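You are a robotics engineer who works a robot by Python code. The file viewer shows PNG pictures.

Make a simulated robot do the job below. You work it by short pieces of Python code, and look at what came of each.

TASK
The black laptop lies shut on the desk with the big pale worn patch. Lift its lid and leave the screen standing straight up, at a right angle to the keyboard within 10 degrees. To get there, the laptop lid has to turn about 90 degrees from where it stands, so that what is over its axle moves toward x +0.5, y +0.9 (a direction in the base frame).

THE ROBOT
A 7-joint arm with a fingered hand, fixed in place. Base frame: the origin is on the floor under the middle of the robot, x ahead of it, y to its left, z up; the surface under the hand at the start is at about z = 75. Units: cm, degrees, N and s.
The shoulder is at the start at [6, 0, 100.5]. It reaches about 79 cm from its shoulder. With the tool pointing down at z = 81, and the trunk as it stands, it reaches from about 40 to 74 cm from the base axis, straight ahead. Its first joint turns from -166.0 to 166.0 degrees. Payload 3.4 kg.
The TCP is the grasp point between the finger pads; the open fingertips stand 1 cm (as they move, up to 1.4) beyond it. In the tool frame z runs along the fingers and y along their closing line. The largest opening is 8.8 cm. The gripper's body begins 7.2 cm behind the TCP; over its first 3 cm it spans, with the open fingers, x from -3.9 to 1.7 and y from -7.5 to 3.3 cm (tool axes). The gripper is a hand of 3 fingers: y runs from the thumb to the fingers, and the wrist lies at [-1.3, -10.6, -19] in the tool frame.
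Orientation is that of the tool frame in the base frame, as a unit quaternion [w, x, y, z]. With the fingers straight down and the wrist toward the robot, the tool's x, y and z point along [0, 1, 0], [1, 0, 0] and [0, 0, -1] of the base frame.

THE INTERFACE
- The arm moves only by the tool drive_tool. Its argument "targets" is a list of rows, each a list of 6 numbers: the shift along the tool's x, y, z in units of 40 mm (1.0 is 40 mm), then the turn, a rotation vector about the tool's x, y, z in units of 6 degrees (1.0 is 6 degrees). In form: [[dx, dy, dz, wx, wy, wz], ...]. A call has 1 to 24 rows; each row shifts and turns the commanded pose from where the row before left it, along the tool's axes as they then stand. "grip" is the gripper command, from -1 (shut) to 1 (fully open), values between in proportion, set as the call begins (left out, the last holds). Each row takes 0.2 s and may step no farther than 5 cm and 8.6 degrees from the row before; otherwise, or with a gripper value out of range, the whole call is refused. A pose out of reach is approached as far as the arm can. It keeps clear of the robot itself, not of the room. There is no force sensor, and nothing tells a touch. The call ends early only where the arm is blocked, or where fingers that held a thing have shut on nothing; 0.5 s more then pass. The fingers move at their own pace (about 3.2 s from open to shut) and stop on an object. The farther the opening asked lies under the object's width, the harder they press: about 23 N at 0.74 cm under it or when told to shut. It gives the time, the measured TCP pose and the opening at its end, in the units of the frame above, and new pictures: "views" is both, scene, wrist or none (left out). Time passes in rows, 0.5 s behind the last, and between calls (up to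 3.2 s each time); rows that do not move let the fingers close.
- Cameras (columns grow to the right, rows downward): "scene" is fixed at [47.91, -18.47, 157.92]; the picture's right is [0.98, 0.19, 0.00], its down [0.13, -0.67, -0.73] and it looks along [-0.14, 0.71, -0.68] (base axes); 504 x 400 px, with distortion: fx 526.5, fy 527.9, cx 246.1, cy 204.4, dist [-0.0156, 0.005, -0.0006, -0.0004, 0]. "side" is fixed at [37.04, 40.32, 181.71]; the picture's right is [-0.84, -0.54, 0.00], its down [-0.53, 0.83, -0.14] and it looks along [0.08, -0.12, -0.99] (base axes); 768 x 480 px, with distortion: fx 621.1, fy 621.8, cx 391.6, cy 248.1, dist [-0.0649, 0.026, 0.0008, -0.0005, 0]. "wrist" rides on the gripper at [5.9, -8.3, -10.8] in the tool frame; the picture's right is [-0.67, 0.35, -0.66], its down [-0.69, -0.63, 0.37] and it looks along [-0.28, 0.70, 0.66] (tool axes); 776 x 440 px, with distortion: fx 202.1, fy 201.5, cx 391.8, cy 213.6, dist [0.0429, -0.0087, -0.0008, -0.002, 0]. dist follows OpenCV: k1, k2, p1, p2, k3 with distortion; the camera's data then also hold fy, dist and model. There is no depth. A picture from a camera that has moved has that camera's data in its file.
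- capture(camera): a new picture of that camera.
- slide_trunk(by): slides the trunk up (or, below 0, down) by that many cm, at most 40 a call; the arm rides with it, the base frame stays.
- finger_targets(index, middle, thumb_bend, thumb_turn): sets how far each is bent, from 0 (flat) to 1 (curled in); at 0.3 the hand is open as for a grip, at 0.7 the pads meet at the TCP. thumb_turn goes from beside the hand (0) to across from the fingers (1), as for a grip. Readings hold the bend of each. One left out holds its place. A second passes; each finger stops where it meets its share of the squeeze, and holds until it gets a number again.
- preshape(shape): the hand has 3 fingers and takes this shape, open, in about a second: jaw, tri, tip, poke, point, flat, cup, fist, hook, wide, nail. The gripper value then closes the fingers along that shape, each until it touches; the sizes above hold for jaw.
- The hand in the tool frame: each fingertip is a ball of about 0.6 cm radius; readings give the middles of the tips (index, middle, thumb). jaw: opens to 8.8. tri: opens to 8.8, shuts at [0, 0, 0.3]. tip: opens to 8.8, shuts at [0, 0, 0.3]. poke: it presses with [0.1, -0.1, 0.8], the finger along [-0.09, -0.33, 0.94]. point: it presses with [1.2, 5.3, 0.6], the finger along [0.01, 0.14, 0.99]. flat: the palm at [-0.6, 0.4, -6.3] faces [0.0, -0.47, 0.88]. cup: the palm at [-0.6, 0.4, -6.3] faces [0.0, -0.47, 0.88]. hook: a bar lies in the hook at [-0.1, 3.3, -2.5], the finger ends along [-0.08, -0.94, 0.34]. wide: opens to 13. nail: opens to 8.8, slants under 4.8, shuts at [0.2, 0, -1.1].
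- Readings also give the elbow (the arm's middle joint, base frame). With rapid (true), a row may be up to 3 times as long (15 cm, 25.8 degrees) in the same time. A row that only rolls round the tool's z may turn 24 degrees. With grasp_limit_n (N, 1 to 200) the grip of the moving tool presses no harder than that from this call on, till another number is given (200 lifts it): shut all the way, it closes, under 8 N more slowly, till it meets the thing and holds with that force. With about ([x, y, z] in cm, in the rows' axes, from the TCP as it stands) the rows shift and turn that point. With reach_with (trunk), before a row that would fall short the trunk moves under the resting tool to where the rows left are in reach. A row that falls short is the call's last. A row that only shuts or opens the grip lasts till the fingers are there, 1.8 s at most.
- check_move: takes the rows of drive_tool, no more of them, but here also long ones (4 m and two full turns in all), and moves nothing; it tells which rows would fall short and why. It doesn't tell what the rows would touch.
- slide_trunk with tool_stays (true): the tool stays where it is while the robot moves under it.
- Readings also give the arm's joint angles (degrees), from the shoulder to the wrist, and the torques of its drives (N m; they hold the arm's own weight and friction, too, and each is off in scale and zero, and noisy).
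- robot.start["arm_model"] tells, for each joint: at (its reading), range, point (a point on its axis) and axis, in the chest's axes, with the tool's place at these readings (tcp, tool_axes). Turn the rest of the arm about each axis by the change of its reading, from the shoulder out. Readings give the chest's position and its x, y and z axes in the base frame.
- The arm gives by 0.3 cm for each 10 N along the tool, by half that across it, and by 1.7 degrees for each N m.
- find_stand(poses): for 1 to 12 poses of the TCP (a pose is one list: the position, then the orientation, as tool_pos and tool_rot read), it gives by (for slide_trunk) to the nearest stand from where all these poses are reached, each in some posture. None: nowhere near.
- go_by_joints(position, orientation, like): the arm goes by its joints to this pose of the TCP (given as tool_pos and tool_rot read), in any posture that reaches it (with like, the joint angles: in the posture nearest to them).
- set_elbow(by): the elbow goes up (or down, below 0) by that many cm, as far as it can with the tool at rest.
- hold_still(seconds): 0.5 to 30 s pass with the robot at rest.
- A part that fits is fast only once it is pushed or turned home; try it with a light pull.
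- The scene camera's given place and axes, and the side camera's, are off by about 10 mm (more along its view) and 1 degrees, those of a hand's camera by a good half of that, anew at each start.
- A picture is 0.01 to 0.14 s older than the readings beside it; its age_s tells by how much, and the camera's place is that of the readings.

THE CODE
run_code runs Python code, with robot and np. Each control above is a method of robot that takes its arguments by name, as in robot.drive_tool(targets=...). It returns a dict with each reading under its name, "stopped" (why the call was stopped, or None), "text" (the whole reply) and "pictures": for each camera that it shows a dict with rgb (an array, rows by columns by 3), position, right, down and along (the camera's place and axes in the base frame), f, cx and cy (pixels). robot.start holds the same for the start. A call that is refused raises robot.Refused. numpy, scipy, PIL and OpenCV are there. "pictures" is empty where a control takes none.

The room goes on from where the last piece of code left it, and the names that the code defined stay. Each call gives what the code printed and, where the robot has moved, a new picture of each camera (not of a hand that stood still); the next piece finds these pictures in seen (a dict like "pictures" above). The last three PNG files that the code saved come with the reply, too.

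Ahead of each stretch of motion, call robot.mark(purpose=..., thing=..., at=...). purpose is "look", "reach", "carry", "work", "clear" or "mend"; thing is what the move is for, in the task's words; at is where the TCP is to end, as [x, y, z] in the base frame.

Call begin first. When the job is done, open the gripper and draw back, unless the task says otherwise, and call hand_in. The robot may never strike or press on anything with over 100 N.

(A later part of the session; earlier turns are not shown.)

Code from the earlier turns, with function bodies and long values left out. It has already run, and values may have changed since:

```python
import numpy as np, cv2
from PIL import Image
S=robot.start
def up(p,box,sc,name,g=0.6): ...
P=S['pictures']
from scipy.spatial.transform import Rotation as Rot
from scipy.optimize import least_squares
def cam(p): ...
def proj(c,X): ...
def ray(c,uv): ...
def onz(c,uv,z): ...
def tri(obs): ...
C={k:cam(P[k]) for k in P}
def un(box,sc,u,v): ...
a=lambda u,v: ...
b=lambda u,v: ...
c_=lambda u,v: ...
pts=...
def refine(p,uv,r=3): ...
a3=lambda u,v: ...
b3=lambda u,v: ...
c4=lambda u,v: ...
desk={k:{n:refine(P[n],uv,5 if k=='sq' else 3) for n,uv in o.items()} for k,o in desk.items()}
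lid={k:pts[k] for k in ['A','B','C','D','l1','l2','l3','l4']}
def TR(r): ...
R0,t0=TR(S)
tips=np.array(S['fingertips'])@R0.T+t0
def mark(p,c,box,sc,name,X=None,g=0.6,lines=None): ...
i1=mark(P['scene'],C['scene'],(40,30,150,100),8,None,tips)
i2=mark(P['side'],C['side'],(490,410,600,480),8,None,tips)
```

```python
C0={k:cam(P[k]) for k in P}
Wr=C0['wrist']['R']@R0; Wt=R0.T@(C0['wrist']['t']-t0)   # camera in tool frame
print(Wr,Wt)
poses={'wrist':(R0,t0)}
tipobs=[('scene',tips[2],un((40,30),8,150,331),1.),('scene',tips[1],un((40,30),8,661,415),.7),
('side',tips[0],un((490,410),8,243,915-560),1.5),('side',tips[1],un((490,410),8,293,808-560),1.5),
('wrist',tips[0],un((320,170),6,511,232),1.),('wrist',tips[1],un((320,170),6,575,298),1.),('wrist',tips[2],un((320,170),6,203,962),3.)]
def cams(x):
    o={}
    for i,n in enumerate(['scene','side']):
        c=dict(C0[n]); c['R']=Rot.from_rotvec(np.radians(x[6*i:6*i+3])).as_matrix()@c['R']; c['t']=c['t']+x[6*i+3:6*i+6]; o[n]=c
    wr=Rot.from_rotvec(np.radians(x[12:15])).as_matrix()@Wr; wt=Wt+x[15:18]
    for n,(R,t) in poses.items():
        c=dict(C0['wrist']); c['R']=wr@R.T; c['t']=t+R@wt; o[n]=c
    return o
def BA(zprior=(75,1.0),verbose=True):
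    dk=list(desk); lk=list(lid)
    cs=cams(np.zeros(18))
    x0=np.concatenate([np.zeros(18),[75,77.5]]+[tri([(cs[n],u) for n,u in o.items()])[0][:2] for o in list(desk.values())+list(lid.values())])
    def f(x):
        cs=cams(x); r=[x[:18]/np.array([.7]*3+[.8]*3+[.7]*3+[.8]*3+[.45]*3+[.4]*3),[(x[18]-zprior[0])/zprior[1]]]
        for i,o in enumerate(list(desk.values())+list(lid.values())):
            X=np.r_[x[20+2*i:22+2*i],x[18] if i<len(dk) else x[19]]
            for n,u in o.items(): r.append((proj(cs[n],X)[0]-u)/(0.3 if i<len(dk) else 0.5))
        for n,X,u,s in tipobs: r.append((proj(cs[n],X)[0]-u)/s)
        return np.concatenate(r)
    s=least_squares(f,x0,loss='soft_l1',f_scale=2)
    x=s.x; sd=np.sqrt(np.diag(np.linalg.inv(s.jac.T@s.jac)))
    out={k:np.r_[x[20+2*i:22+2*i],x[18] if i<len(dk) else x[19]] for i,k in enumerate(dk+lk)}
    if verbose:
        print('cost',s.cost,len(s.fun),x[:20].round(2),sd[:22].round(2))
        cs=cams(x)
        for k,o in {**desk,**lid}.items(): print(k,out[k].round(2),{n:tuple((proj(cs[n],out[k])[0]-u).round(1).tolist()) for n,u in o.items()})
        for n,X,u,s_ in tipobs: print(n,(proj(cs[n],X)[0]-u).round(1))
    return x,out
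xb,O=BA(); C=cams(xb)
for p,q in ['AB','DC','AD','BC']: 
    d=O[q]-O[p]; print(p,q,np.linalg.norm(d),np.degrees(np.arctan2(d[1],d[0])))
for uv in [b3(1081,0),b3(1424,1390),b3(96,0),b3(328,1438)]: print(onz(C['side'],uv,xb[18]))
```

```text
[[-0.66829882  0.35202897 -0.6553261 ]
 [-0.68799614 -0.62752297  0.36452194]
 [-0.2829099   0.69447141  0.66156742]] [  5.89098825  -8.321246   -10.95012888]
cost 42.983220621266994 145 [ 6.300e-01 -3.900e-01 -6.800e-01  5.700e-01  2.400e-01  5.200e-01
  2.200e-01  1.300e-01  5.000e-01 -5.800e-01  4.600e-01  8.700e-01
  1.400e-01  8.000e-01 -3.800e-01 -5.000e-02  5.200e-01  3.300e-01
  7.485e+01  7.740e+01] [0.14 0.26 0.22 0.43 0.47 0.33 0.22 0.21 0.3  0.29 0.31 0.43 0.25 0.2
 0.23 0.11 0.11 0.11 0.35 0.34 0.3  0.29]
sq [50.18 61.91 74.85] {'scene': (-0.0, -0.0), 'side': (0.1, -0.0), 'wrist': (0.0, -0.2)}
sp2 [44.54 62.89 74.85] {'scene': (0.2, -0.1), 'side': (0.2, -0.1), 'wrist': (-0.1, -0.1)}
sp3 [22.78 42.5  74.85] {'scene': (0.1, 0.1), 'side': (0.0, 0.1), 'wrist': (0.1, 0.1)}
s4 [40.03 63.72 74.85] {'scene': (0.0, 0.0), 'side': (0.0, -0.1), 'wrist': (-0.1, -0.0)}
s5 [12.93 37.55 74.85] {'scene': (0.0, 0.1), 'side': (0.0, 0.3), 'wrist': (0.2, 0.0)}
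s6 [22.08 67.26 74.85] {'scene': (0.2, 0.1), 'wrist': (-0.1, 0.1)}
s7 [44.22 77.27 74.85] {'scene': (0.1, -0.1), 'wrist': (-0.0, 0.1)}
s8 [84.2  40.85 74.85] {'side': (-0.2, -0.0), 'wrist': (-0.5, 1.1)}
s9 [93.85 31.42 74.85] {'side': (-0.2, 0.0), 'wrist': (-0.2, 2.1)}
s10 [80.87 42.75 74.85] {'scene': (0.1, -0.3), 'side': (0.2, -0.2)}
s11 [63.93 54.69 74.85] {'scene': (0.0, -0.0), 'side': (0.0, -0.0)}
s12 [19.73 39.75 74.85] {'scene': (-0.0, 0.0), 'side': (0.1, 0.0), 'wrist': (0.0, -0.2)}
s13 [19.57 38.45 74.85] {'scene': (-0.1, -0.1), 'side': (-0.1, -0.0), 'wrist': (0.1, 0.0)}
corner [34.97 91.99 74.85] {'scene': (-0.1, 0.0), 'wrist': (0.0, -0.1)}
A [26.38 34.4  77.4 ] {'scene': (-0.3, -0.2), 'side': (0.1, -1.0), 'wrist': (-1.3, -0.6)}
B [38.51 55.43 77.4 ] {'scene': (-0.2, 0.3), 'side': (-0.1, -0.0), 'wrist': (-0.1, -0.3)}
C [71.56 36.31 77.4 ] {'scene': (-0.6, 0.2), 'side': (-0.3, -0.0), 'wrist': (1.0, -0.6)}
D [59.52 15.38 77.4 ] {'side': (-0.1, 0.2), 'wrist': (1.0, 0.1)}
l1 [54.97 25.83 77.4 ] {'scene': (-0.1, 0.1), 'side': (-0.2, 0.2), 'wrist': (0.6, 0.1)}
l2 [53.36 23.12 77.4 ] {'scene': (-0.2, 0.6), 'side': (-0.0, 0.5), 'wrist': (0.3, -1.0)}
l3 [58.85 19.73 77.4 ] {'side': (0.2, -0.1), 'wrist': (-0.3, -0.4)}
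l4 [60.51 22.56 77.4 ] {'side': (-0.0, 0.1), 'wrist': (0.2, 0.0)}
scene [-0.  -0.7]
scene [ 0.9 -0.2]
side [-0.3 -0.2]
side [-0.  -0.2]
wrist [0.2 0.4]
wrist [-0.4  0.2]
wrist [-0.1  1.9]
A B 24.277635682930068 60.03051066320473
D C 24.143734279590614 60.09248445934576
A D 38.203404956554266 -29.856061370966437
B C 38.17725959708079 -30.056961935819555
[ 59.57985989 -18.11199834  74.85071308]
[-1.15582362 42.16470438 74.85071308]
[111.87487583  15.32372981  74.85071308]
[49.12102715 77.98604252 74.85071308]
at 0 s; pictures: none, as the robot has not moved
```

```python
np.set_printoptions(suppress=True,precision=3,linewidth=160)
AM=S['arm_model']
def FK(q,chest=np.array([0,0.14,100.41])):
    R=np.eye(3);t=np.zeros(3);ps=[]
    for i in range(7):
        ax=np.array(AM['axis'][i]);p=np.array(AM['point'][i]);ax=ax/np.linalg.norm(ax)
        ps.append(R@p+t+chest)
        Ri=Rot.from_rotvec(ax*np.radians(q[i]-AM['at'][i])).as_matrix()
        t=t+R@(p-Ri@p);R=R@Ri
    return R@np.array(AM['tool_axes']).T,R@np.array(AM['tcp'])+t+chest,np.array(ps)
rng=np.array(AM['range'])
def IK(R,t,q0,w=0.002,chest=np.array([0,0.14,100.41])):
    def f(q):
        R_,t_,_=FK(q,chest); return np.r_[t_-t,np.degrees(Rot.from_matrix(R_@R.T).as_rotvec())*.5,w*(q-q0)]
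    s=least_squares(f,np.clip(q0,rng[:,0]+.1,rng[:,1]-.1),bounds=(rng[:,0],rng[:,1]))
    return s.x,np.linalg.norm(s.fun[:6])
Z=np.array([0,0,1.]); n=np.array([np.cos(np.radians(60.05)),np.sin(np.radians(60.05)),0]); e=np.cross(n,Z)
F=(O['A']+O['D'])/2; print(F)
def ori(th,yaw=60.05):
    m=np.array([np.cos(np.radians(yaw)),np.sin(np.radians(yaw)),0]);th=np.radians(th)
    z=np.sin(th)*m-np.cos(th)*Z;y=np.cos(th)*m+np.sin(th)*Z
    return np.array([np.cross(y,z),y,z]).T
def quat(R):
    q=Rot.from_matrix(R).as_quat(); return [float(q[3]),*map(float,q[:3])]
def rows(R,t,path):
    out=[]
    for R1,t1 in path:
        out.append([*map(float,R.T@(t1-t)/4),*map(float,np.degrees(Rot.from_matrix(R.T@R1).as_rotvec())/6)]);R,t=R1,t1
    return out
def interp(Ra,ta,Rb,tb,N,ease=False):
    rv=Rot.from_matrix(Ra.T@Rb).as_rotvec()
    ss=np.arange(1,N+1)/N
    if ease: ss=0.5*ss+0.5*(3*ss**2-2*ss**3)
    return [(Ra@Rot.from_rotvec(rv*s).as_matrix(),ta+(tb-ta)*s) for s in ss]
TH=np.array(S['fingertips'][2])
for th in (45,50):
    R1=ori(th); t1=F-5*n+Z*2.5-R1@TH
    path=interp(R0,t0,R1,t1,20)
    print(th,t1,robot.check_move(targets=rows(R0,t0,path))['text'])
    q=np.array(S['joint angles'])
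    for R_,t_ in path:
        q,er=IK(R_,t_,q); 
        if th==50: print(q.round(0),round(er,2),FK(q)[2][[3,5]].round(0).tolist())
```

```text
[42.951 24.891 77.403]
45 [42.236 23.589 83.559] would fall short: row 13, 14, 15, 16, 17, 18, 19, 20 (row 13: joint 4 at its end (1 is at the shoulder); short by 0.6 cm and 1.0 degrees; another posture of the arm reaches the last pose; with reach_with the robot looks for a place from which the rows are in reach)
fingertips at the last pose, as now bent (base frame): [[43.8, 27.0, 86.9], [45.1, 26.4, 86.9], [40.7, 20.6, 79.9]]
50 [42.07  23.301 83.852] would fall short: row 13, 14, 15, 16, 17, 18, 19, 20 (row 13: joint 4 at its end (1 is at the shoulder); short by 2.4 cm and 4.0 degrees; another posture of the arm reaches the last pose; with reach_with the robot looks for a place from which the rows are in reach)
fingertips at the last pose, as now bent (base frame): [[43.5, 26.4, 87.5], [44.8, 25.8, 87.5], [40.7, 20.6, 80.0]]
[-100.   19.  -12.   53.  -36.  101.   76.] 0.0 [[5.0, 12.0, 124.0], [5.0, 40.0, 137.0]]
[-100.   11.  -12.   68.  -39.   92.   79.] 0.0 [[5.0, 8.0, 125.0], [6.0, 38.0, 135.0]]
[-100.    5.  -12.   81.  -42.   85.   82.] 0.0 [[6.0, 5.0, 126.0], [7.0, 36.0, 132.0]]
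[-100.   -1.  -12.   91.  -46.   77.   84.] 0.0 [[6.0, 3.0, 127.0], [7.0, 34.0, 130.0]]
[-99.  -6. -13. 101. -50.  70.  86.] 0.0 [[7.0, 1.0, 127.0], [8.0, 32.0, 127.0]]
[-98. -10. -13. 109. -54.  64.  88.] 0.0 [[7.0, -1.0, 127.0], [9.0, 30.0, 125.0]]
[-97. -14. -14. 117. -60.  57.  91.] 0.0 [[7.0, -3.0, 127.0], [11.0, 28.0, 122.0]]
[-95. -17. -15. 125. -67.  50.  95.] 0.0 [[7.0, -4.0, 126.0], [12.0, 26.0, 120.0]]
[-93. -19. -16. 131. -75.  44. 100.] 0.0 [[7.0, -5.0, 126.0], [13.0, 24.0, 117.0]]
[-90. -21. -18. 137. -87.  38. 108.] 0.0 [[7.0, -6.0, 126.0], [15.0, 22.0, 115.0]]
[ -89.  -21.  -22.  143. -103.   33.  119.] 0.0 [[7.0, -6.0, 126.0], [16.0, 20.0, 112.0]]
[ -91.  -21.  -30.  147. -124.   31.  134.] 0.04 [[8.0, -7.0, 126.0], [18.0, 18.0, 109.0]]
[ -89.  -16.  -36.  147. -146.   29.  152.] 1.33 [[8.0, -5.0, 126.0], [20.0, 17.0, 107.0]]
[-115.  -19.  -68.  147. -164.   33.  157.] 2.15 [[12.0, -5.0, 126.0], [22.0, 16.0, 105.0]]
[-130.  -56.  -89.  147. -164.   42.  118.] 2.33 [[23.0, -14.0, 115.0], [25.0, 14.0, 102.0]]
[-124.  -84.  -92.  147. -164.   41.   88.] 1.94 [[24.0, -19.0, 103.0], [26.0, 11.0, 100.0]]
[-118.  -84.  -94.  147. -164.   32.   84.] 2.79 [[21.0, -21.0, 103.0], [27.0, 9.0, 99.0]]
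[-115.  -84.  -97.  143. -164.   22.   79.] 4.27 [[20.0, -22.0, 103.0], [30.0, 7.0, 98.0]]
[-113.  -84. -100.  138. -164.   12.   75.] 5.55 [[20.0, -22.0, 103.0], [32.0, 5.0, 96.0]]
[-113.  -84. -103.  133. -164.    1.   71.] 6.66 [[19.0, -23.0, 102.0], [35.0, 3.0, 95.0]]
at 0 s; pictures: scene, wrist, side
```

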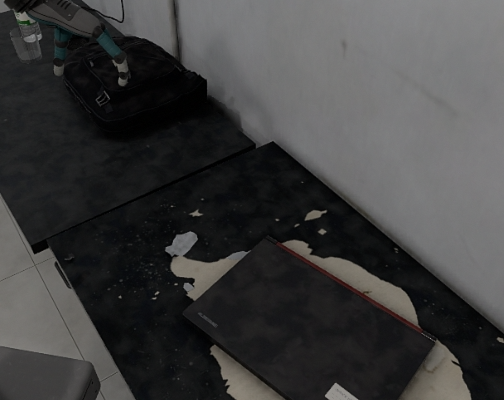

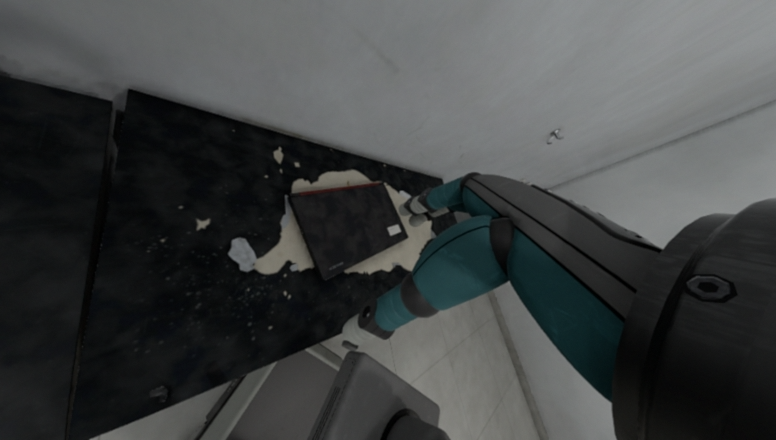

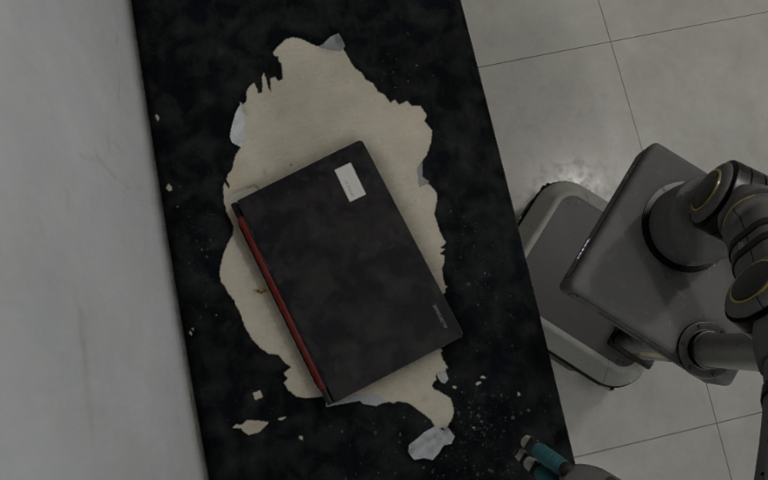

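```python
H=F+24.8*n; H[2]=76.9
def arc(phi,rad,off=0):
    p=np.radians(phi); u=-np.cos(p)*n+np.sin(p)*Z; w=np.sin(p)*n+np.cos(p)*Z
    return H+rad*u+off*w
q0=np.array(S['joint angles'])
for th,yaw in ((50,60),(50,45),(40,60)):
    R1=ori(th,yaw); t1=F-4*n+Z*1.5-R1@TH
    q,er=IK(R1,t1,np.array([-15,45,0,115,-40,-70,60.]))
    print(th,yaw,q.round(0),round(er,2),FK(q)[2][[3,5]].round(0).tolist())
    qa=q.copy()
    for ph in range(0,91,15):
        q,er=IK(R1,arc(ph,24,-.8)-R1@TH,q); print('  ',ph,q.round(0),round(er,2),FK(q)[2][[3,5]].round(0).tolist())
    if th==50 and yaw==60:
        for s in np.linspace(0,1,11):
            R_,t_,ps=FK(q0+(qa-q0)*s); print('   js',t_.round(1),(t_+R_@TH).round(1),ps[5].round(1))
for z in (75,80,84): print(z,[onz(C['side'],uv,z).round(1) for uv in [(562,288),(655,143),(735,385)]],onz(C['scene'],a3(272,1088),z).round(1))
```

```text
50 60 [-22.  43. -10. 130. -46. -87.  10.] 0.0 [[25.0, 7.0, 117.0], [33.0, 5.0, 87.0]]
   0 [-24.  51.  -6. 120. -40. -83.  10.] 0.0 [[27.0, 9.0, 114.0], [35.0, 9.0, 84.0]]
   15 [-25.  38.  -7. 125. -42. -77.  15.] 0.0 [[23.0, 8.0, 119.0], [36.0, 10.0, 90.0]]
   30 [-27.  28.  -6. 124. -43. -67.  21.] 0.0 [[20.0, 6.0, 122.0], [37.0, 12.0, 96.0]]
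   45 [-29.  23.  -5. 117. -44. -57.  28.] 0.0 [[18.0, 6.0, 123.0], [39.0, 15.0, 101.0]]
   60 [-31.  24.  -3. 106. -45. -48.  34.] 0.0 [[18.0, 7.0, 123.0], [41.0, 19.0, 105.0]]
   75 [-34.  31.  -2.  90. -48. -39.  41.] 0.0 [[20.0, 9.0, 121.0], [44.0, 24.0, 108.0]]
   90 [-36.  43.  -1.  69. -55. -30.  50.] 0.0 [[22.0, 12.0, 117.0], [47.0, 29.0, 109.0]]
   js [ 15.2  42.9 120.5] [ 10.1  43.  120.4] [  4.6  41.6 139.5]
   js [ 23.6  47.6 116.3] [ 18.6  46.9 115.6] [ 11.1  44.9 133.9]
   js [ 31.8  50.2 111.3] [ 27.   48.8 110.2] [ 18.1  46.1 127.8]
   js [ 39.1  50.8 105.7] [ 34.7  48.6 104.3] [ 25.   45.1 121.4]
   js [45.  49.6 99.7] [41.1 46.7 98.2] [ 31.2  42.1 114.9]
   js [48.9 46.8 93.8] [45.6 43.3 92.1] [ 36.1  37.2 108.5]
   js [50.8 42.9 88.3] [48.  39.1 86.6] [ 39.3  31.1 102.6]
   js [50.6 38.3 84.1] [48.3 34.4 82. ] [40.6 24.2 97.3]
   js [48.8 33.6 81.6] [46.9 29.7 79. ] [39.8 17.2 92.8]
   js [45.9 28.9 81.2] [44.2 25.4 77.9] [37.2 10.6 89.3]
   js [42.6 24.2 82.9] [41.  21.4 78.9] [33.   5.  86.9]
50 45 [-28.  41.  -8. 137. -24. -87.   6.] 0.0 [[24.0, 9.0, 118.0], [29.0, 8.0, 87.0]]
   0 [-30.  49.  -4. 126. -18. -84.   5.] 0.0 [[25.0, 11.0, 115.0], [31.0, 12.0, 84.0]]
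   15 [-31.  35.  -5. 131. -19. -75.   7.] 0.0 [[22.0, 9.0, 120.0], [32.0, 12.0, 90.0]]
   30 [-32.  24.  -4. 130. -19. -63.  10.] 0.0 [[18.0, 7.0, 123.0], [33.0, 14.0, 96.0]]
   45 [-34.  19.  -3. 123. -18. -51.  12.] 0.0 [[16.0, 6.0, 124.0], [35.0, 17.0, 101.0]]
   60 [-36.  21.  -1. 111. -16. -40.  12.] 0.0 [[16.0, 7.0, 124.0], [37.0, 22.0, 105.0]]
   75 [-39.  28.  -1.  95. -14. -31.  12.] 0.0 [[18.0, 9.0, 122.0], [40.0, 27.0, 108.0]]
   90 [-41.  39.  -1.  75. -12. -22.  11.] 0.0 [[20.0, 13.0, 119.0], [43.0, 32.0, 109.0]]
40 60 [-24.  37. -10. 131. -48. -72.  14.] 0.0 [[23.0, 7.0, 119.0], [34.0, 6.0, 90.0]]
   0 [-26.  45.  -7. 120. -42. -69.  14.] 0.0 [[25.0, 9.0, 116.0], [36.0, 11.0, 87.0]]
   15 [-27.  33.  -7. 124. -45. -62.  20.] 0.0 [[21.0, 7.0, 120.0], [37.0, 11.0, 93.0]]
   30 [-29.  24.  -7. 121. -49. -53.  28.] 0.0 [[18.0, 6.0, 123.0], [38.0, 13.0, 99.0]]
   45 [-31.  21.  -5. 113. -53. -44.  38.] 0.0 [[17.0, 6.0, 124.0], [39.0, 16.0, 104.0]]
   60 [-33.  24.  -3. 100. -60. -35.  48.] 0.0 [[18.0, 7.0, 123.0], [42.0, 20.0, 108.0]]
   75 [-35.  32.  -2.  83. -69. -28.  62.] 0.0 [[20.0, 9.0, 121.0], [45.0, 25.0, 111.0]]
   90 [-40.  45.  -7.  59. -85. -25.  84.] 0.0 [[22.0, 13.0, 116.0], [48.0, 31.0, 112.0]]
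75 [array([16., 18., 75.]), array([ 15.1, -13.9,  75. ]), array([-18.1,  15.9,  75. ])] [12.8 23.2 75. ]
80 [array([16.9, 19.1, 80. ]), array([ 16.1, -11.3,  80. ]), array([-15.6,  17.1,  80. ])] [15.  20.7 80. ]
84 [array([17.7, 19.9, 84. ]), array([16.9, -9.3, 84. ]), array([-13.6,  18. ,  84. ])] [16.7 18.7 84. ]
at 0 s; pictures: none, as the robot has not moved
```

```python
R1=ori(48,58); t1=F-4.5*n+Z*8-R1@TH
qa,er=IK(R1,t1,np.array([-20,35,-5,130,-42,-75,15.])); print(qa,er)
print(min((FK(q0+(qa-q0)*s)[1]+FK(q0+(qa-q0)*s)[0]@TH)[2] for s in np.linspace(0,1,30)))
robot.mark(purpose='reach',thing='laptop lid',at=[float(v) for v in t1])
r=robot.go_by_joints(position=[float(v) for v in t1],orientation=quat(R1),like=[float(v) for v in qa]); print(r['text'])
```

```text
[-18.78   25.074  -7.668 137.476 -48.321 -75.293  15.272] 0.0001976676612277772
84.89794568881949
clock: 4.7
tool_pos: [42.57, 23.88, 89.26]
tool_rot: [0.112, 0.251, 0.879, 0.389]
gripper_width: 8.77
shape: jaw
bend: [0.3, 0.3, 0.3, 0.97]
fingertips: [[0.56, 4.87, 0.2], [-0.87, 4.98, 0.32], [0.03, -5.07, 0.1]]
joint angles: [-17.8, 25.1, -6.8, 137.3, -48.6, -74.8, 15.3]
joint torques: [-0.18, -9.44, -0.53, -2.46, 0.17, -0.91, 0.18]
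elbow: [19.6, 4.15, 122.81]
trunk travel left (down, up): [-47.8, 11.2]
chest position: [-0.02, 0.09, 100.48]
chest axes: [[1.0, 0.0, 0.0003], [0.0, 1.0, -0.0007], [-0.0003, 0.0007, 1.0]]
at 5 s; pictures: scene, wrist, side
```

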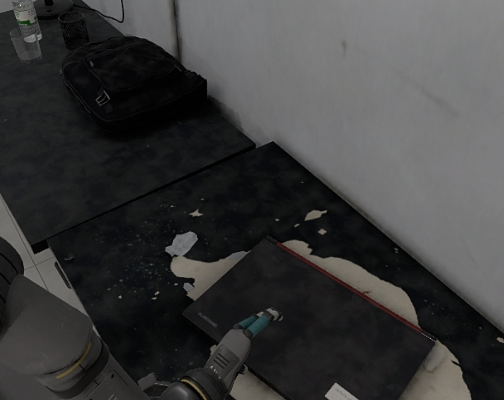

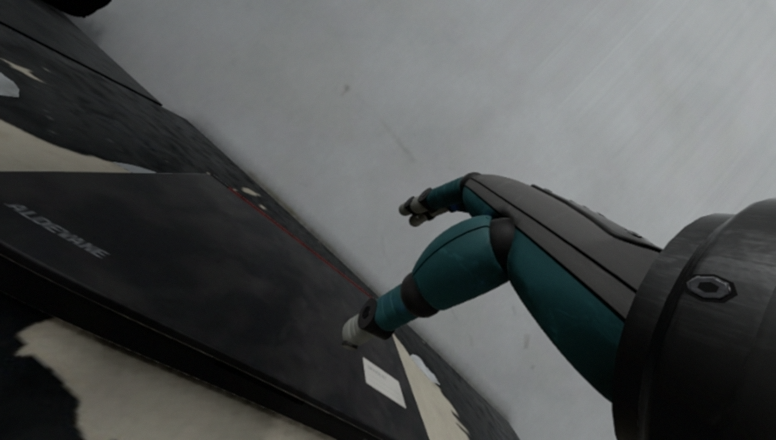

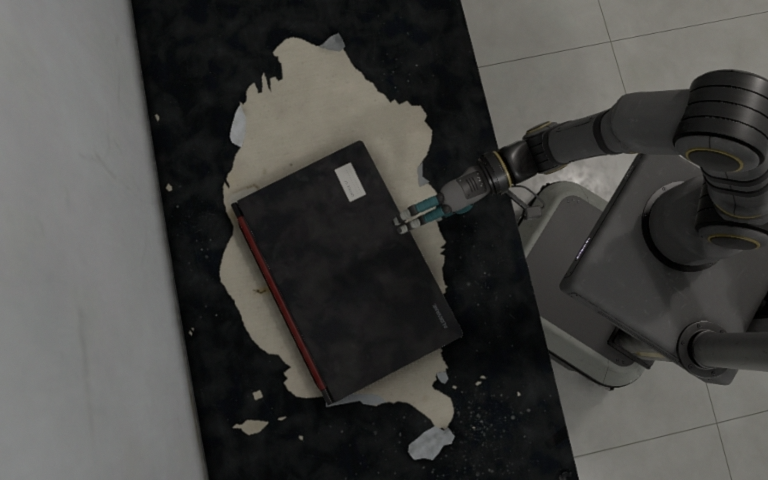

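```python
P1=dict(seen); r1=r
def avg(camn,N=6):
    ps=[robot.capture(camera=camn)['pictures'][camn] for _ in range(N)]
    p=dict(ps[0]); p['rgb']=np.mean([x['rgb'].astype(float) for x in ps],0); return p
W1=avg('wrist',8)
poses['w1']=TR(r1); C=cams(xb)
Ra,ta=TR(r1); tips1=np.array(r1['fingertips'])@Ra.T+ta
L=[(O['A'],O['D']),(O['A'],O['B']),(O['B'],O['C']),(O['C'],O['D']),(O['A']-2.55*Z,O['D']-2.55*Z)]
mark(W1,C['w1'],(0,140,480,440),3,'a.png',tips1,0.45,L)
up(W1,(0,220,400,440),4,'b.png',0.35)
i1=mark(P1['scene'],C['scene'],(120,290,300,400),6,None,tips1)
i2=mark(P1['side'],C['side'],(380,130,560,250),6,None,tips1)
Image.fromarray(np.vstack([i1,i2])).save('c.png')
```

```text
at 5 s; pictures: a.png, b.png, c.png
```

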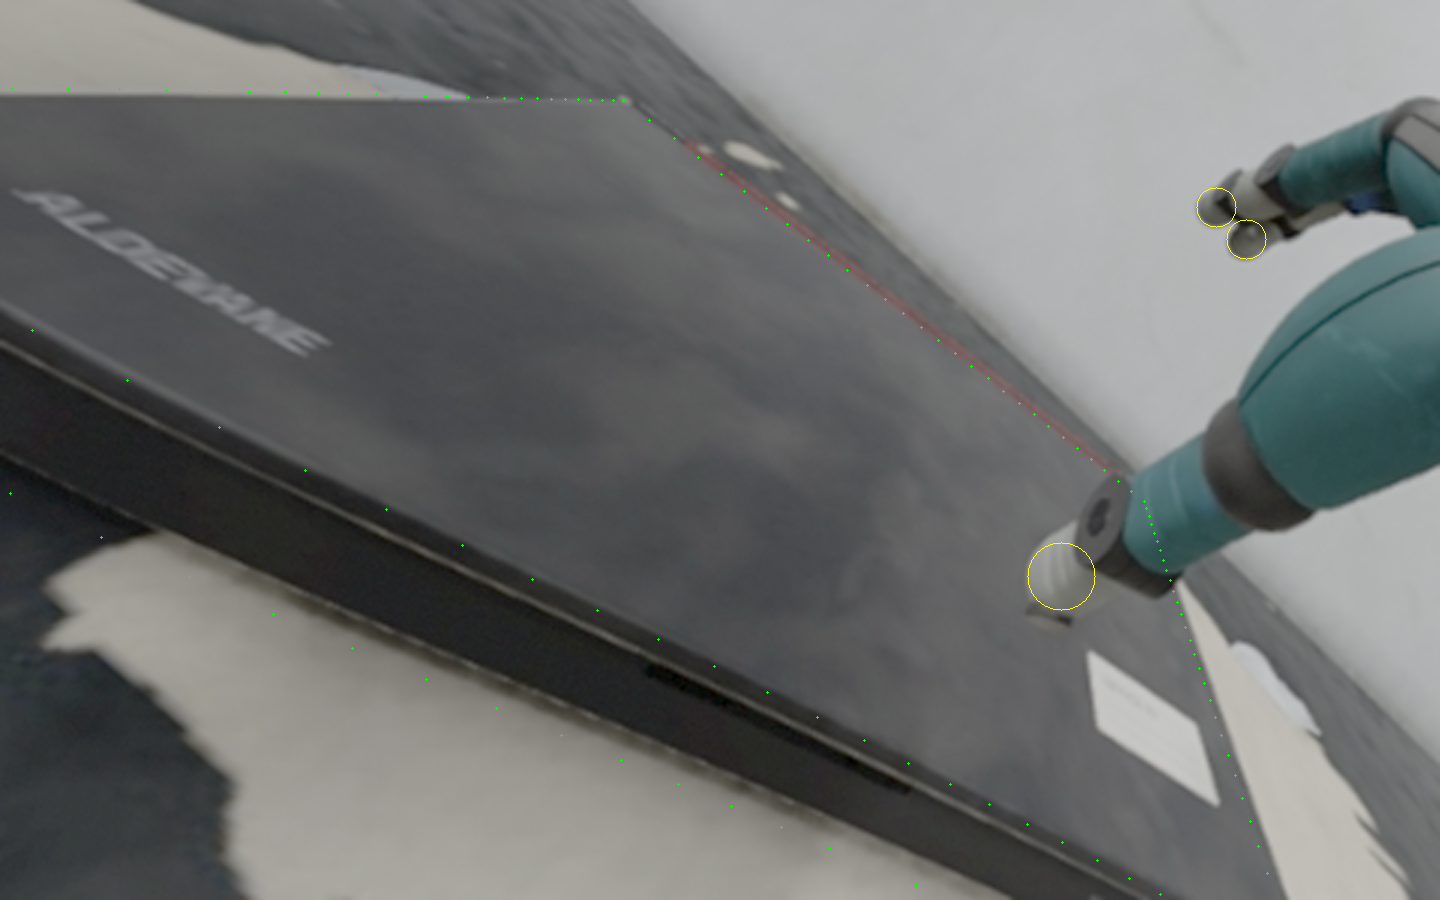

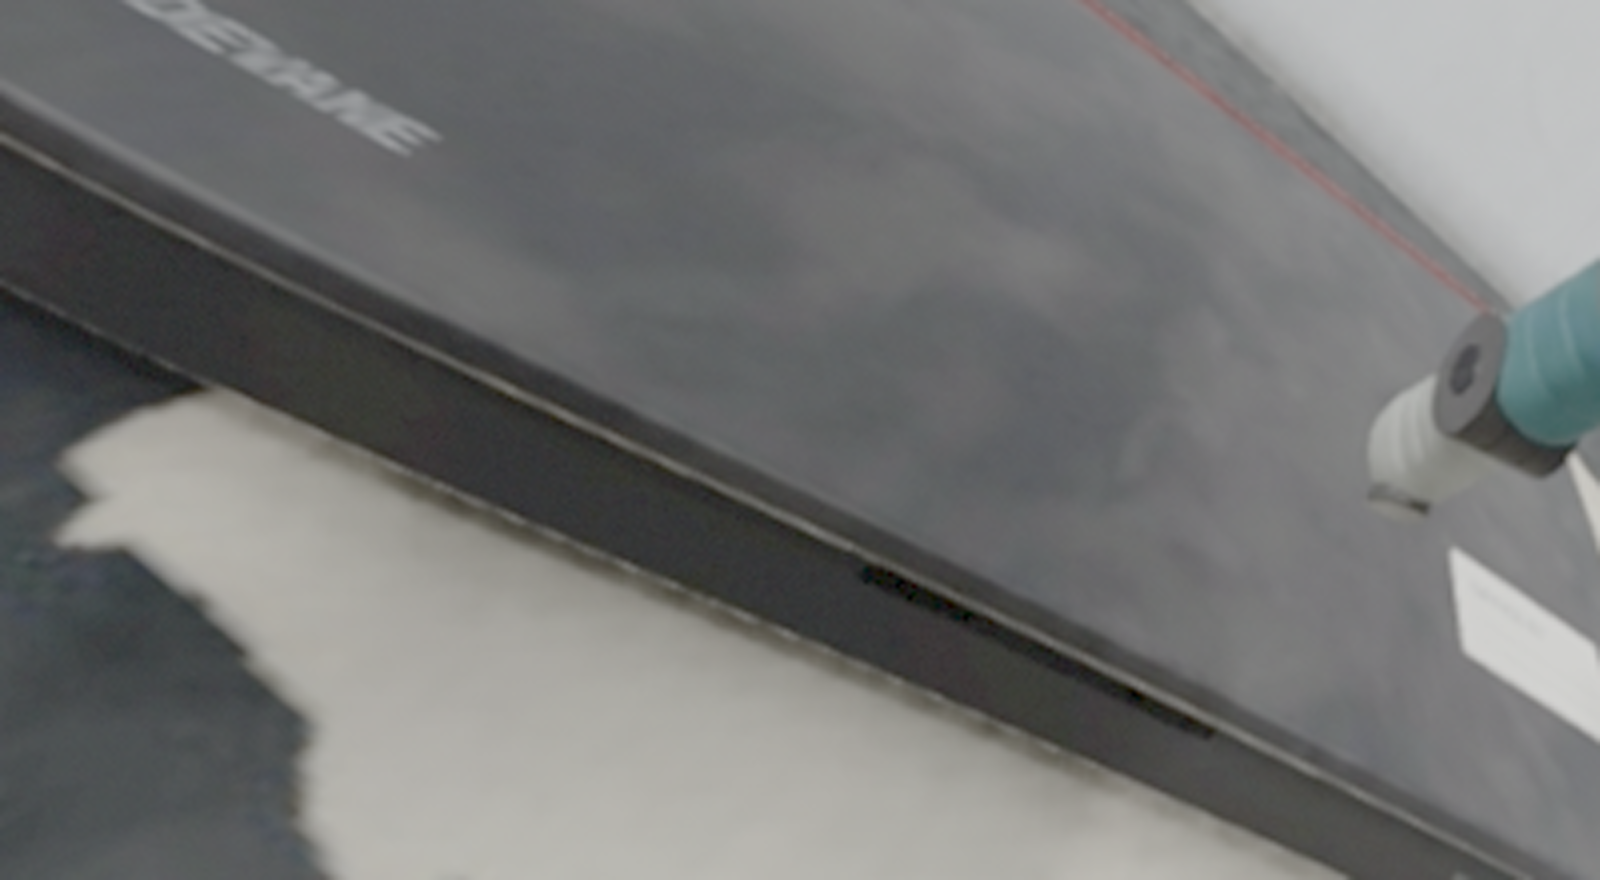

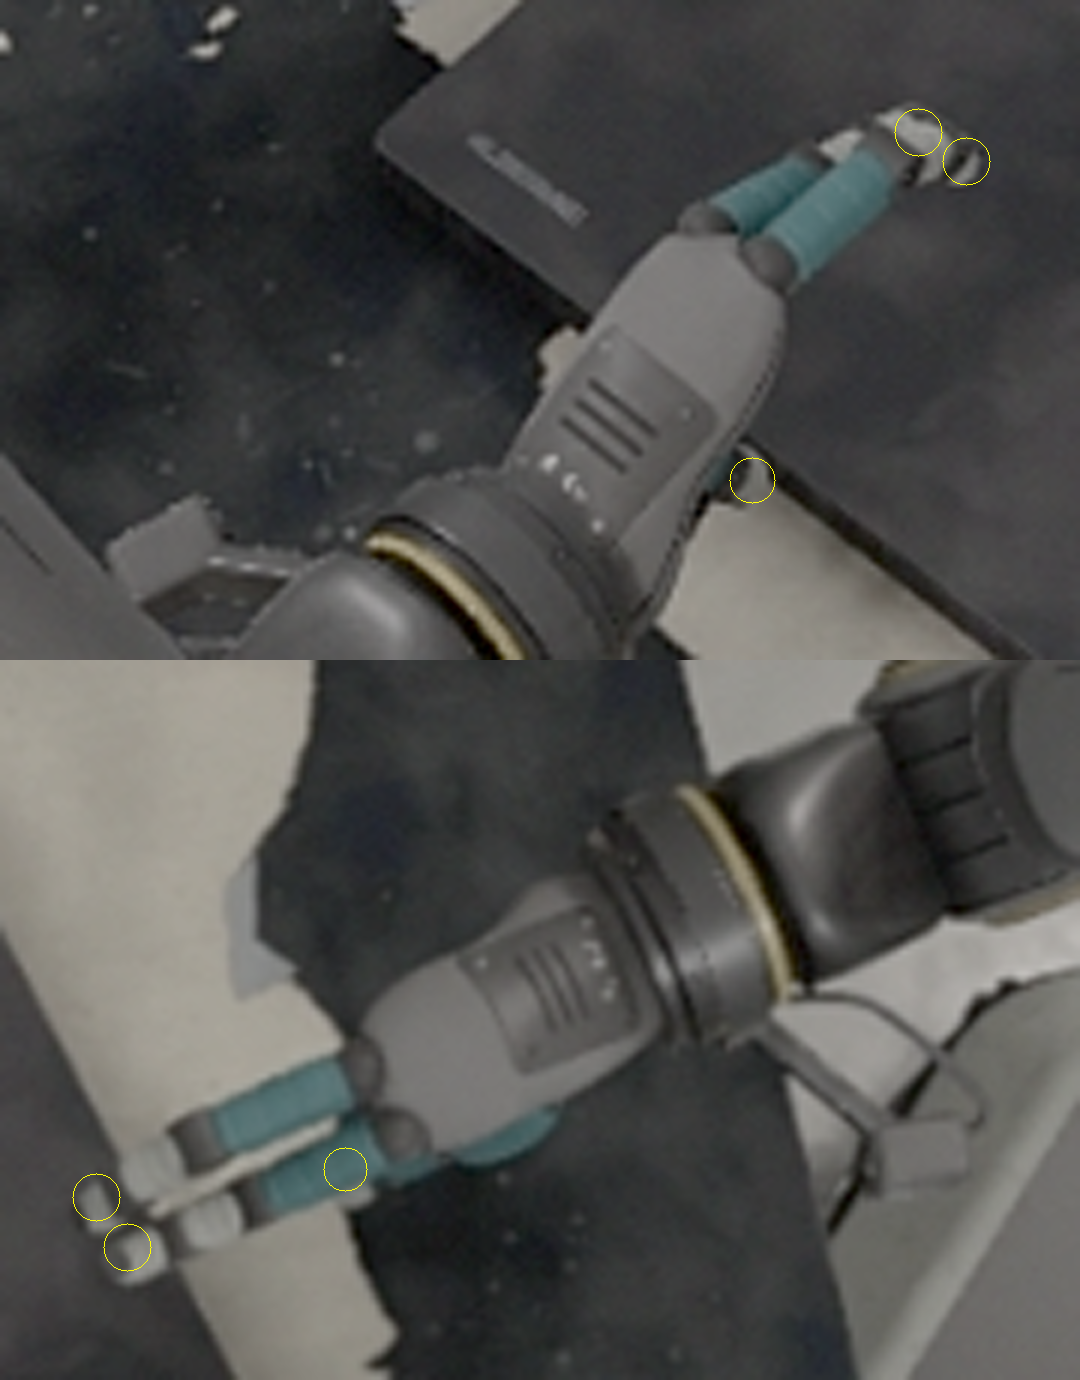

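```python
w3=lambda u,v:un((0,140),3,u,v)
lid['l1']['w1']=w3(1088,650); lid['l2']['w1']=w3(1097,729); lid['l3']['w1']=w3(1219,807); lid['l4']['w1']=w3(1200,723)
desk['sq']['w1']=w3(787,201)
a10=lambda u,v:un((175,300),10,u,v); w4=lambda u,v:un((0,220),4,u,v)
desk['t1']=dict(scene=a10(343,487),w1=w4(55,465))
desk['t2']=dict(scene=a10(346,544),w1=w4(50,545),side=b(951,664))
tipobs+=[('side',tips1[1],un((380,130),6,101,1206-660),1.),('side',tips1[0],un((380,130),6,133,1257-660),1.),('scene',tips1[2],un((120,290),6,750,478),1.)]
xb,O=BA(); C=cams(xb)
F=(O['A']+O['D'])/2; print(F)
def loc(X): X=np.array(X)-F; return np.array([X@e,X@n,X[2]+F[2]])
def onfront(c,uv,d=0):
    v=ray(c,uv); return loc(c['t']+v*((F+d*n-c['t'])@n)/(v@n))
print('cam',loc(C['w1']['t']))
for nm,uv in dict(notchL_top=(868,560),notchL_bot=(862,580),notchR_top=(1215,728),notchR_bot=(1210,740),line=(860,550),lidtop=(870,525),bot=(800,640),line2=(300,290),top2=(310,255),bot2=(260,410)).items():
    print(nm,onfront(C['w1'],w4(*uv)))
def rect(p,c,er,zr,sc,d=0,g=0.4):
    ee,zz=np.meshgrid(np.arange(er[0],er[1],1/sc),np.arange(zr[1],zr[0],-1/sc))
    X=np.array([F[0],F[1],0])+d*n+ee[...,None]*e+zz[...,None]*Z
    U=proj(c,X.reshape(-1,3)).reshape(*ee.shape,2).astype(np.float32)
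    im=cv2.remap(p['rgb'].astype(np.float32),U[...,0],U[...,1],cv2.INTER_CUBIC)
    im=(255*(np.clip(im,0,255)/255)**g).astype(np.uint8)
    for z in np.arange(np.ceil(zr[0]),zr[1],0.5):
        y=int((zr[1]-z)*sc); cv2.line(im,(0,y),(25,y),(0,255,0)); cv2.putText(im,str(z),(28,y+4),0,.4,(0,255,0))
    return im
Image.fromarray(rect(W1,C['w1'],(-8,8),(74,78.5),90)).save('a.png')
up(W1,(325,280,425,365),12,'b.png',0.6)
```

```text
cost 60.495766529406055 171 [ 0.71 -0.43 -0.65  0.7   0.04  0.86 -0.06  0.11  0.45 -0.64  0.73  1.23  0.14  0.31 -0.36  0.17  0.36  0.29 74.95 77.72] [0.1  0.13 0.1  0.23 0.16 0.16 0.16 0.16 0.12 0.27 0.25 0.17 0.11 0.09 0.11 0.07 0.08 0.08 0.1  0.09 0.06 0.11]
sq [50.4  61.75 74.95] {'scene': (-0.1, -0.0), 'side': (0.2, 0.0), 'wrist': (-0.2, -0.1), 'w1': (0.3, 0.1)}
sp2 [44.78 62.72 74.95] {'scene': (0.2, -0.1), 'side': (0.2, -0.1), 'wrist': (-0.1, -0.1)}
sp3 [22.96 42.32 74.95] {'scene': (0.0, -0.1), 'side': (-0.0, 0.1), 'wrist': (0.2, 0.1)}
s4 [40.26 63.56 74.95] {'scene': (0.0, 0.0), 'side': (0.0, -0.1), 'wrist': (-0.2, -0.1)}
s5 [13.08 37.38 74.95] {'scene': (-0.0, -0.0), 'side': (-0.0, 0.4), 'wrist': (0.5, 0.0)}
s6 [22.28 67.09 74.95] {'scene': (0.1, 0.0), 'wrist': (-0.1, 0.1)}
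s7 [44.46 77.08 74.95] {'scene': (0.1, -0.0), 'wrist': (-0.1, 0.1)}
s8 [84.57 40.62 74.95] {'side': (-0.2, -0.1), 'wrist': (-1.0, 1.3)}
s9 [94.28 31.13 74.95] {'side': (-0.2, -0.1), 'wrist': (-0.8, 2.3)}
s10 [81.2  42.56 74.95] {'scene': (0.2, -0.1), 'side': (0.2, 0.0)}
s11 [64.2  54.52 74.95] {'scene': (0.1, 0.0), 'side': (0.0, 0.0)}
s12 [19.89 39.58 74.95] {'scene': (-0.1, -0.1), 'side': (0.1, 0.0), 'wrist': (0.2, -0.1)}
s13 [19.74 38.27 74.95] {'scene': (-0.2, -0.2), 'side': (-0.1, 0.0), 'wrist': (0.2, 0.0)}
corner [35.2  91.72 74.95] {'scene': (-0.1, 0.2), 'wrist': (0.0, -0.2)}
t1 [32.86 29.36 74.95] {'scene': (0.2, 0.6), 'w1': (-0.0, -0.1)}
t2 [33.16 28.35 74.95] {'scene': (0.3, 0.2), 'w1': (-0.0, 0.0), 'side': (0.0, 0.2)}
A [26.59 34.16 77.72] {'scene': (-0.4, -0.7), 'side': (0.2, -1.4), 'wrist': (-0.6, -0.8)}
B [38.71 55.22 77.72] {'scene': (-0.3, -0.2), 'side': (0.0, -0.1), 'wrist': (0.2, -0.5)}
C [71.8  36.05 77.72] {'scene': (-0.6, -0.1), 'side': (-0.2, -0.2), 'wrist': (0.9, -0.6)}
D [59.74 15.12 77.72] {'side': (-0.0, 0.2), 'wrist': (0.7, 0.0)}
l1 [55.2  25.55 77.72] {'scene': (-0.1, -0.1), 'side': (-0.1, -0.2), 'wrist': (0.6, 0.0), 'w1': (-0.3, 0.0)}
l2 [53.57 22.86 77.72] {'scene': (-0.2, 0.3), 'side': (0.0, 0.3), 'wrist': (0.3, -1.1), 'w1': (0.1, -0.0)}
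l3 [59.05 19.56 77.72] {'side': (0.0, 0.2), 'wrist': (-0.6, -0.6), 'w1': (0.2, 0.2)}
l4 [60.82 22.27 77.72] {'side': (-0.2, -0.5), 'wrist': (0.1, -0.1), 'w1': (-1.1, 0.3)}
scene [-0.1 -0.2]
scene [0.5 0.3]
side [-0.  -0.4]
side [ 0.2 -0.3]
wrist [0.4 1.3]
wrist [-0.4  1. ]
wrist [2.2 1.2]
side [-0.5  0.3]
side [-0.7  0. ]
scene [-0.8 -0.7]
[43.164 24.64  77.72 ]
cam [ -6.65  -13.983  90.524]
notchL_top [-3.511  0.    76.996]
notchL_bot [-3.349  0.    76.685]
notchR_top [ 3.384 -0.    76.97 ]
notchR_bot [ 3.481 -0.    76.743]
line [-3.717  0.    77.081]
lidtop [-3.89   0.    77.484]
bot [-3.366  0.    75.48 ]
line2 [-11.222   0.     77.041]
top2 [-11.429  -0.     77.491]
bot2 [-10.549   0.     75.441]
at 5 s; pictures: a.png, b.png
```

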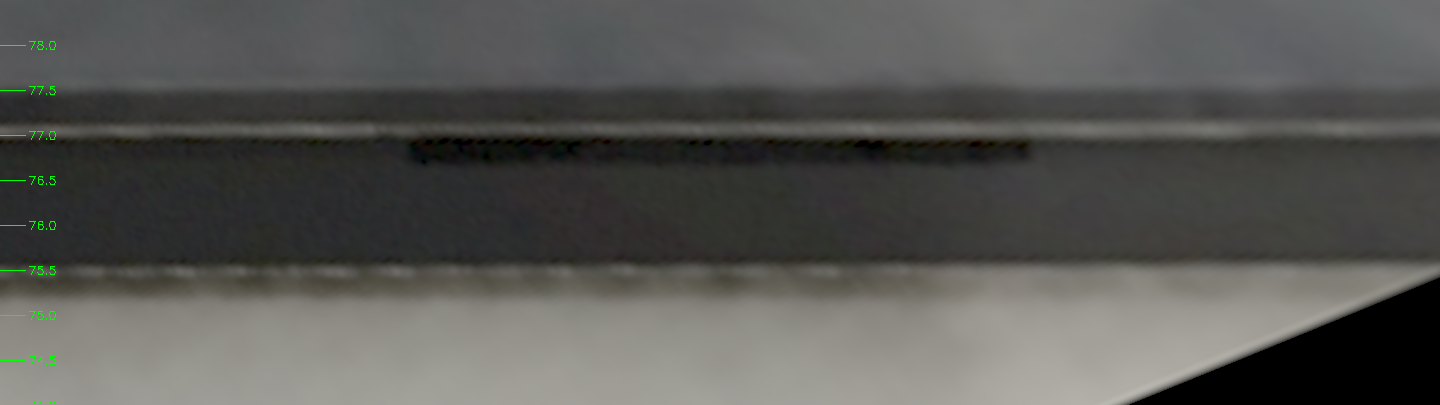

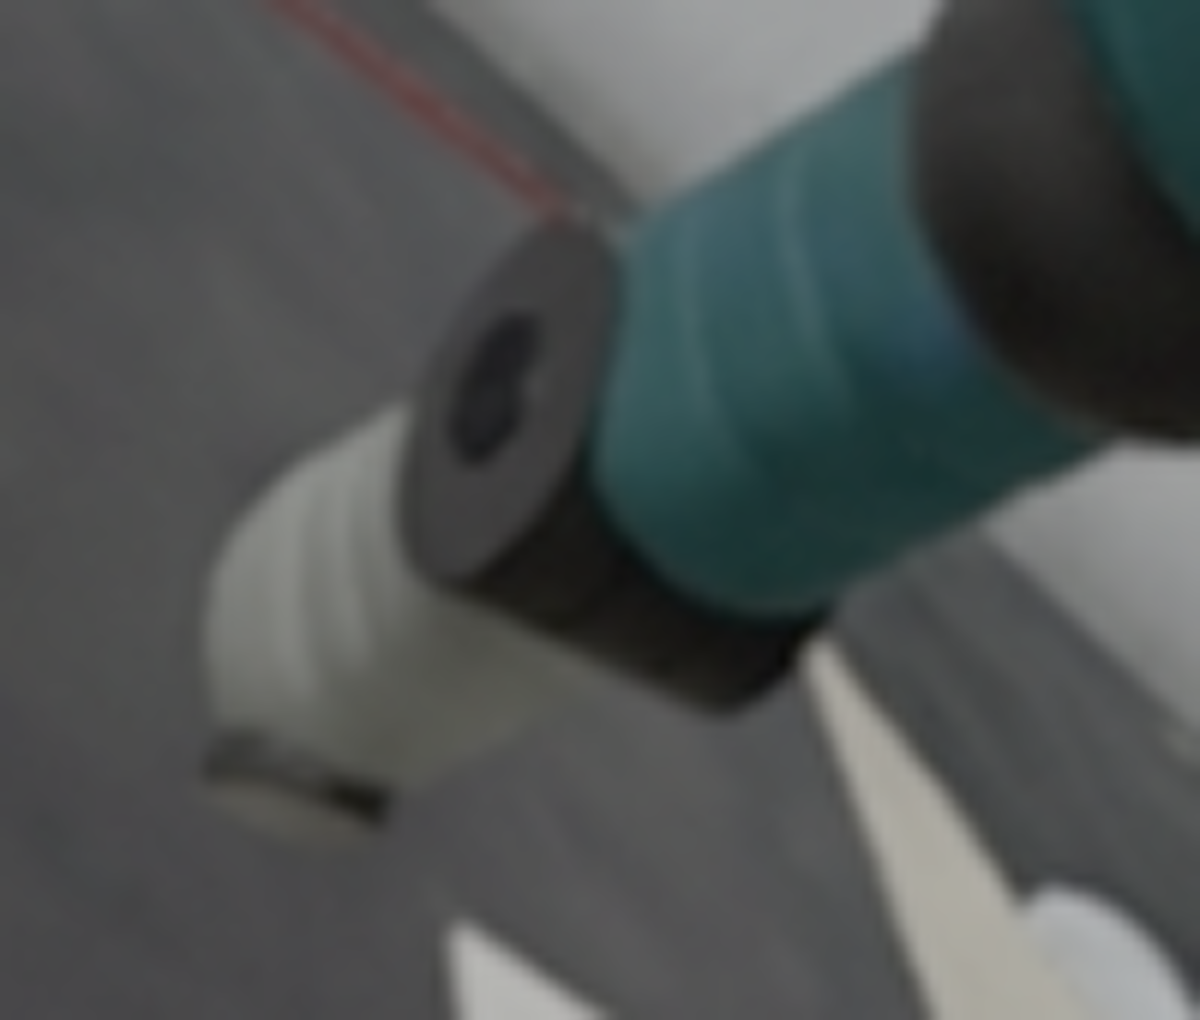

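```python
def G(e_,n_,z): return np.array([F[0],F[1],0])+e_*e+n_*n+z*Z
cmd=(R1,t1)
def go(path,**k):
    global cmd,r
    r=robot.drive_tool(targets=rows(*cmd,path),**k); cmd=path[-1]
    R,t=TR(r); print(r['stopped'],'thumb',loc(t+R@np.array(r['fingertips'][2])),'cmd',loc(cmd[1]+cmd[0]@TH),'rot err',np.degrees(Rot.from_matrix(cmd[0].T@R).as_rotvec()))
    print(r['bend'],r['fingertips'][2],r['joint angles'],r['joint torques'],r['chest position'])
    return r
R2=ori(55,58); t2=G(0,-2.2,76.5)-R2@TH
path=interp(*cmd,R2,t2,9,True)
print(robot.check_move(targets=rows(*cmd,path))['text'])
robot.mark(purpose='reach',thing='laptop lid',at=[float(v) for v in t2])
r2=go(path)
W2=avg('wrist',8); poses['w2']=TR(r2); C=cams(xb); print(loc(C['w2']['t']))
Image.fromarray(np.vstack([rect(W1,C['w1'],(-8,8),(74,78.5),90),rect(W2,C['w2'],(-8,8),(74,78.5),90)])).save('a.png')
up(W2,(0,100,500,440),3,'b.png',0.4)
```

```text
every row is in reach
fingertips at the last pose, as now bent (base frame): [[44.7, 27.9, 84.6], [46.0, 27.3, 84.6], [42.1, 22.8, 76.6]]
None thumb [ 0.057 -2.211 76.322] cmd [ 0.  -2.2 76.5] rot err [ 0.06  -0.014 -0.205]
[0.3, 0.3, 0.3, 0.97] [0.03, -5.07, 0.1] [-15.6, 52.5, -2.8, 124.3, -44.1, -91.2, 3.8] [-0.1, -11.52, -0.21, -1.41, 0.04, -1.15, 0.17] [-0.01, 0.1, 100.48]
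[ -6.338 -12.469  80.123]
at 7 s; pictures: scene, wrist, side, a.png, b.png
```

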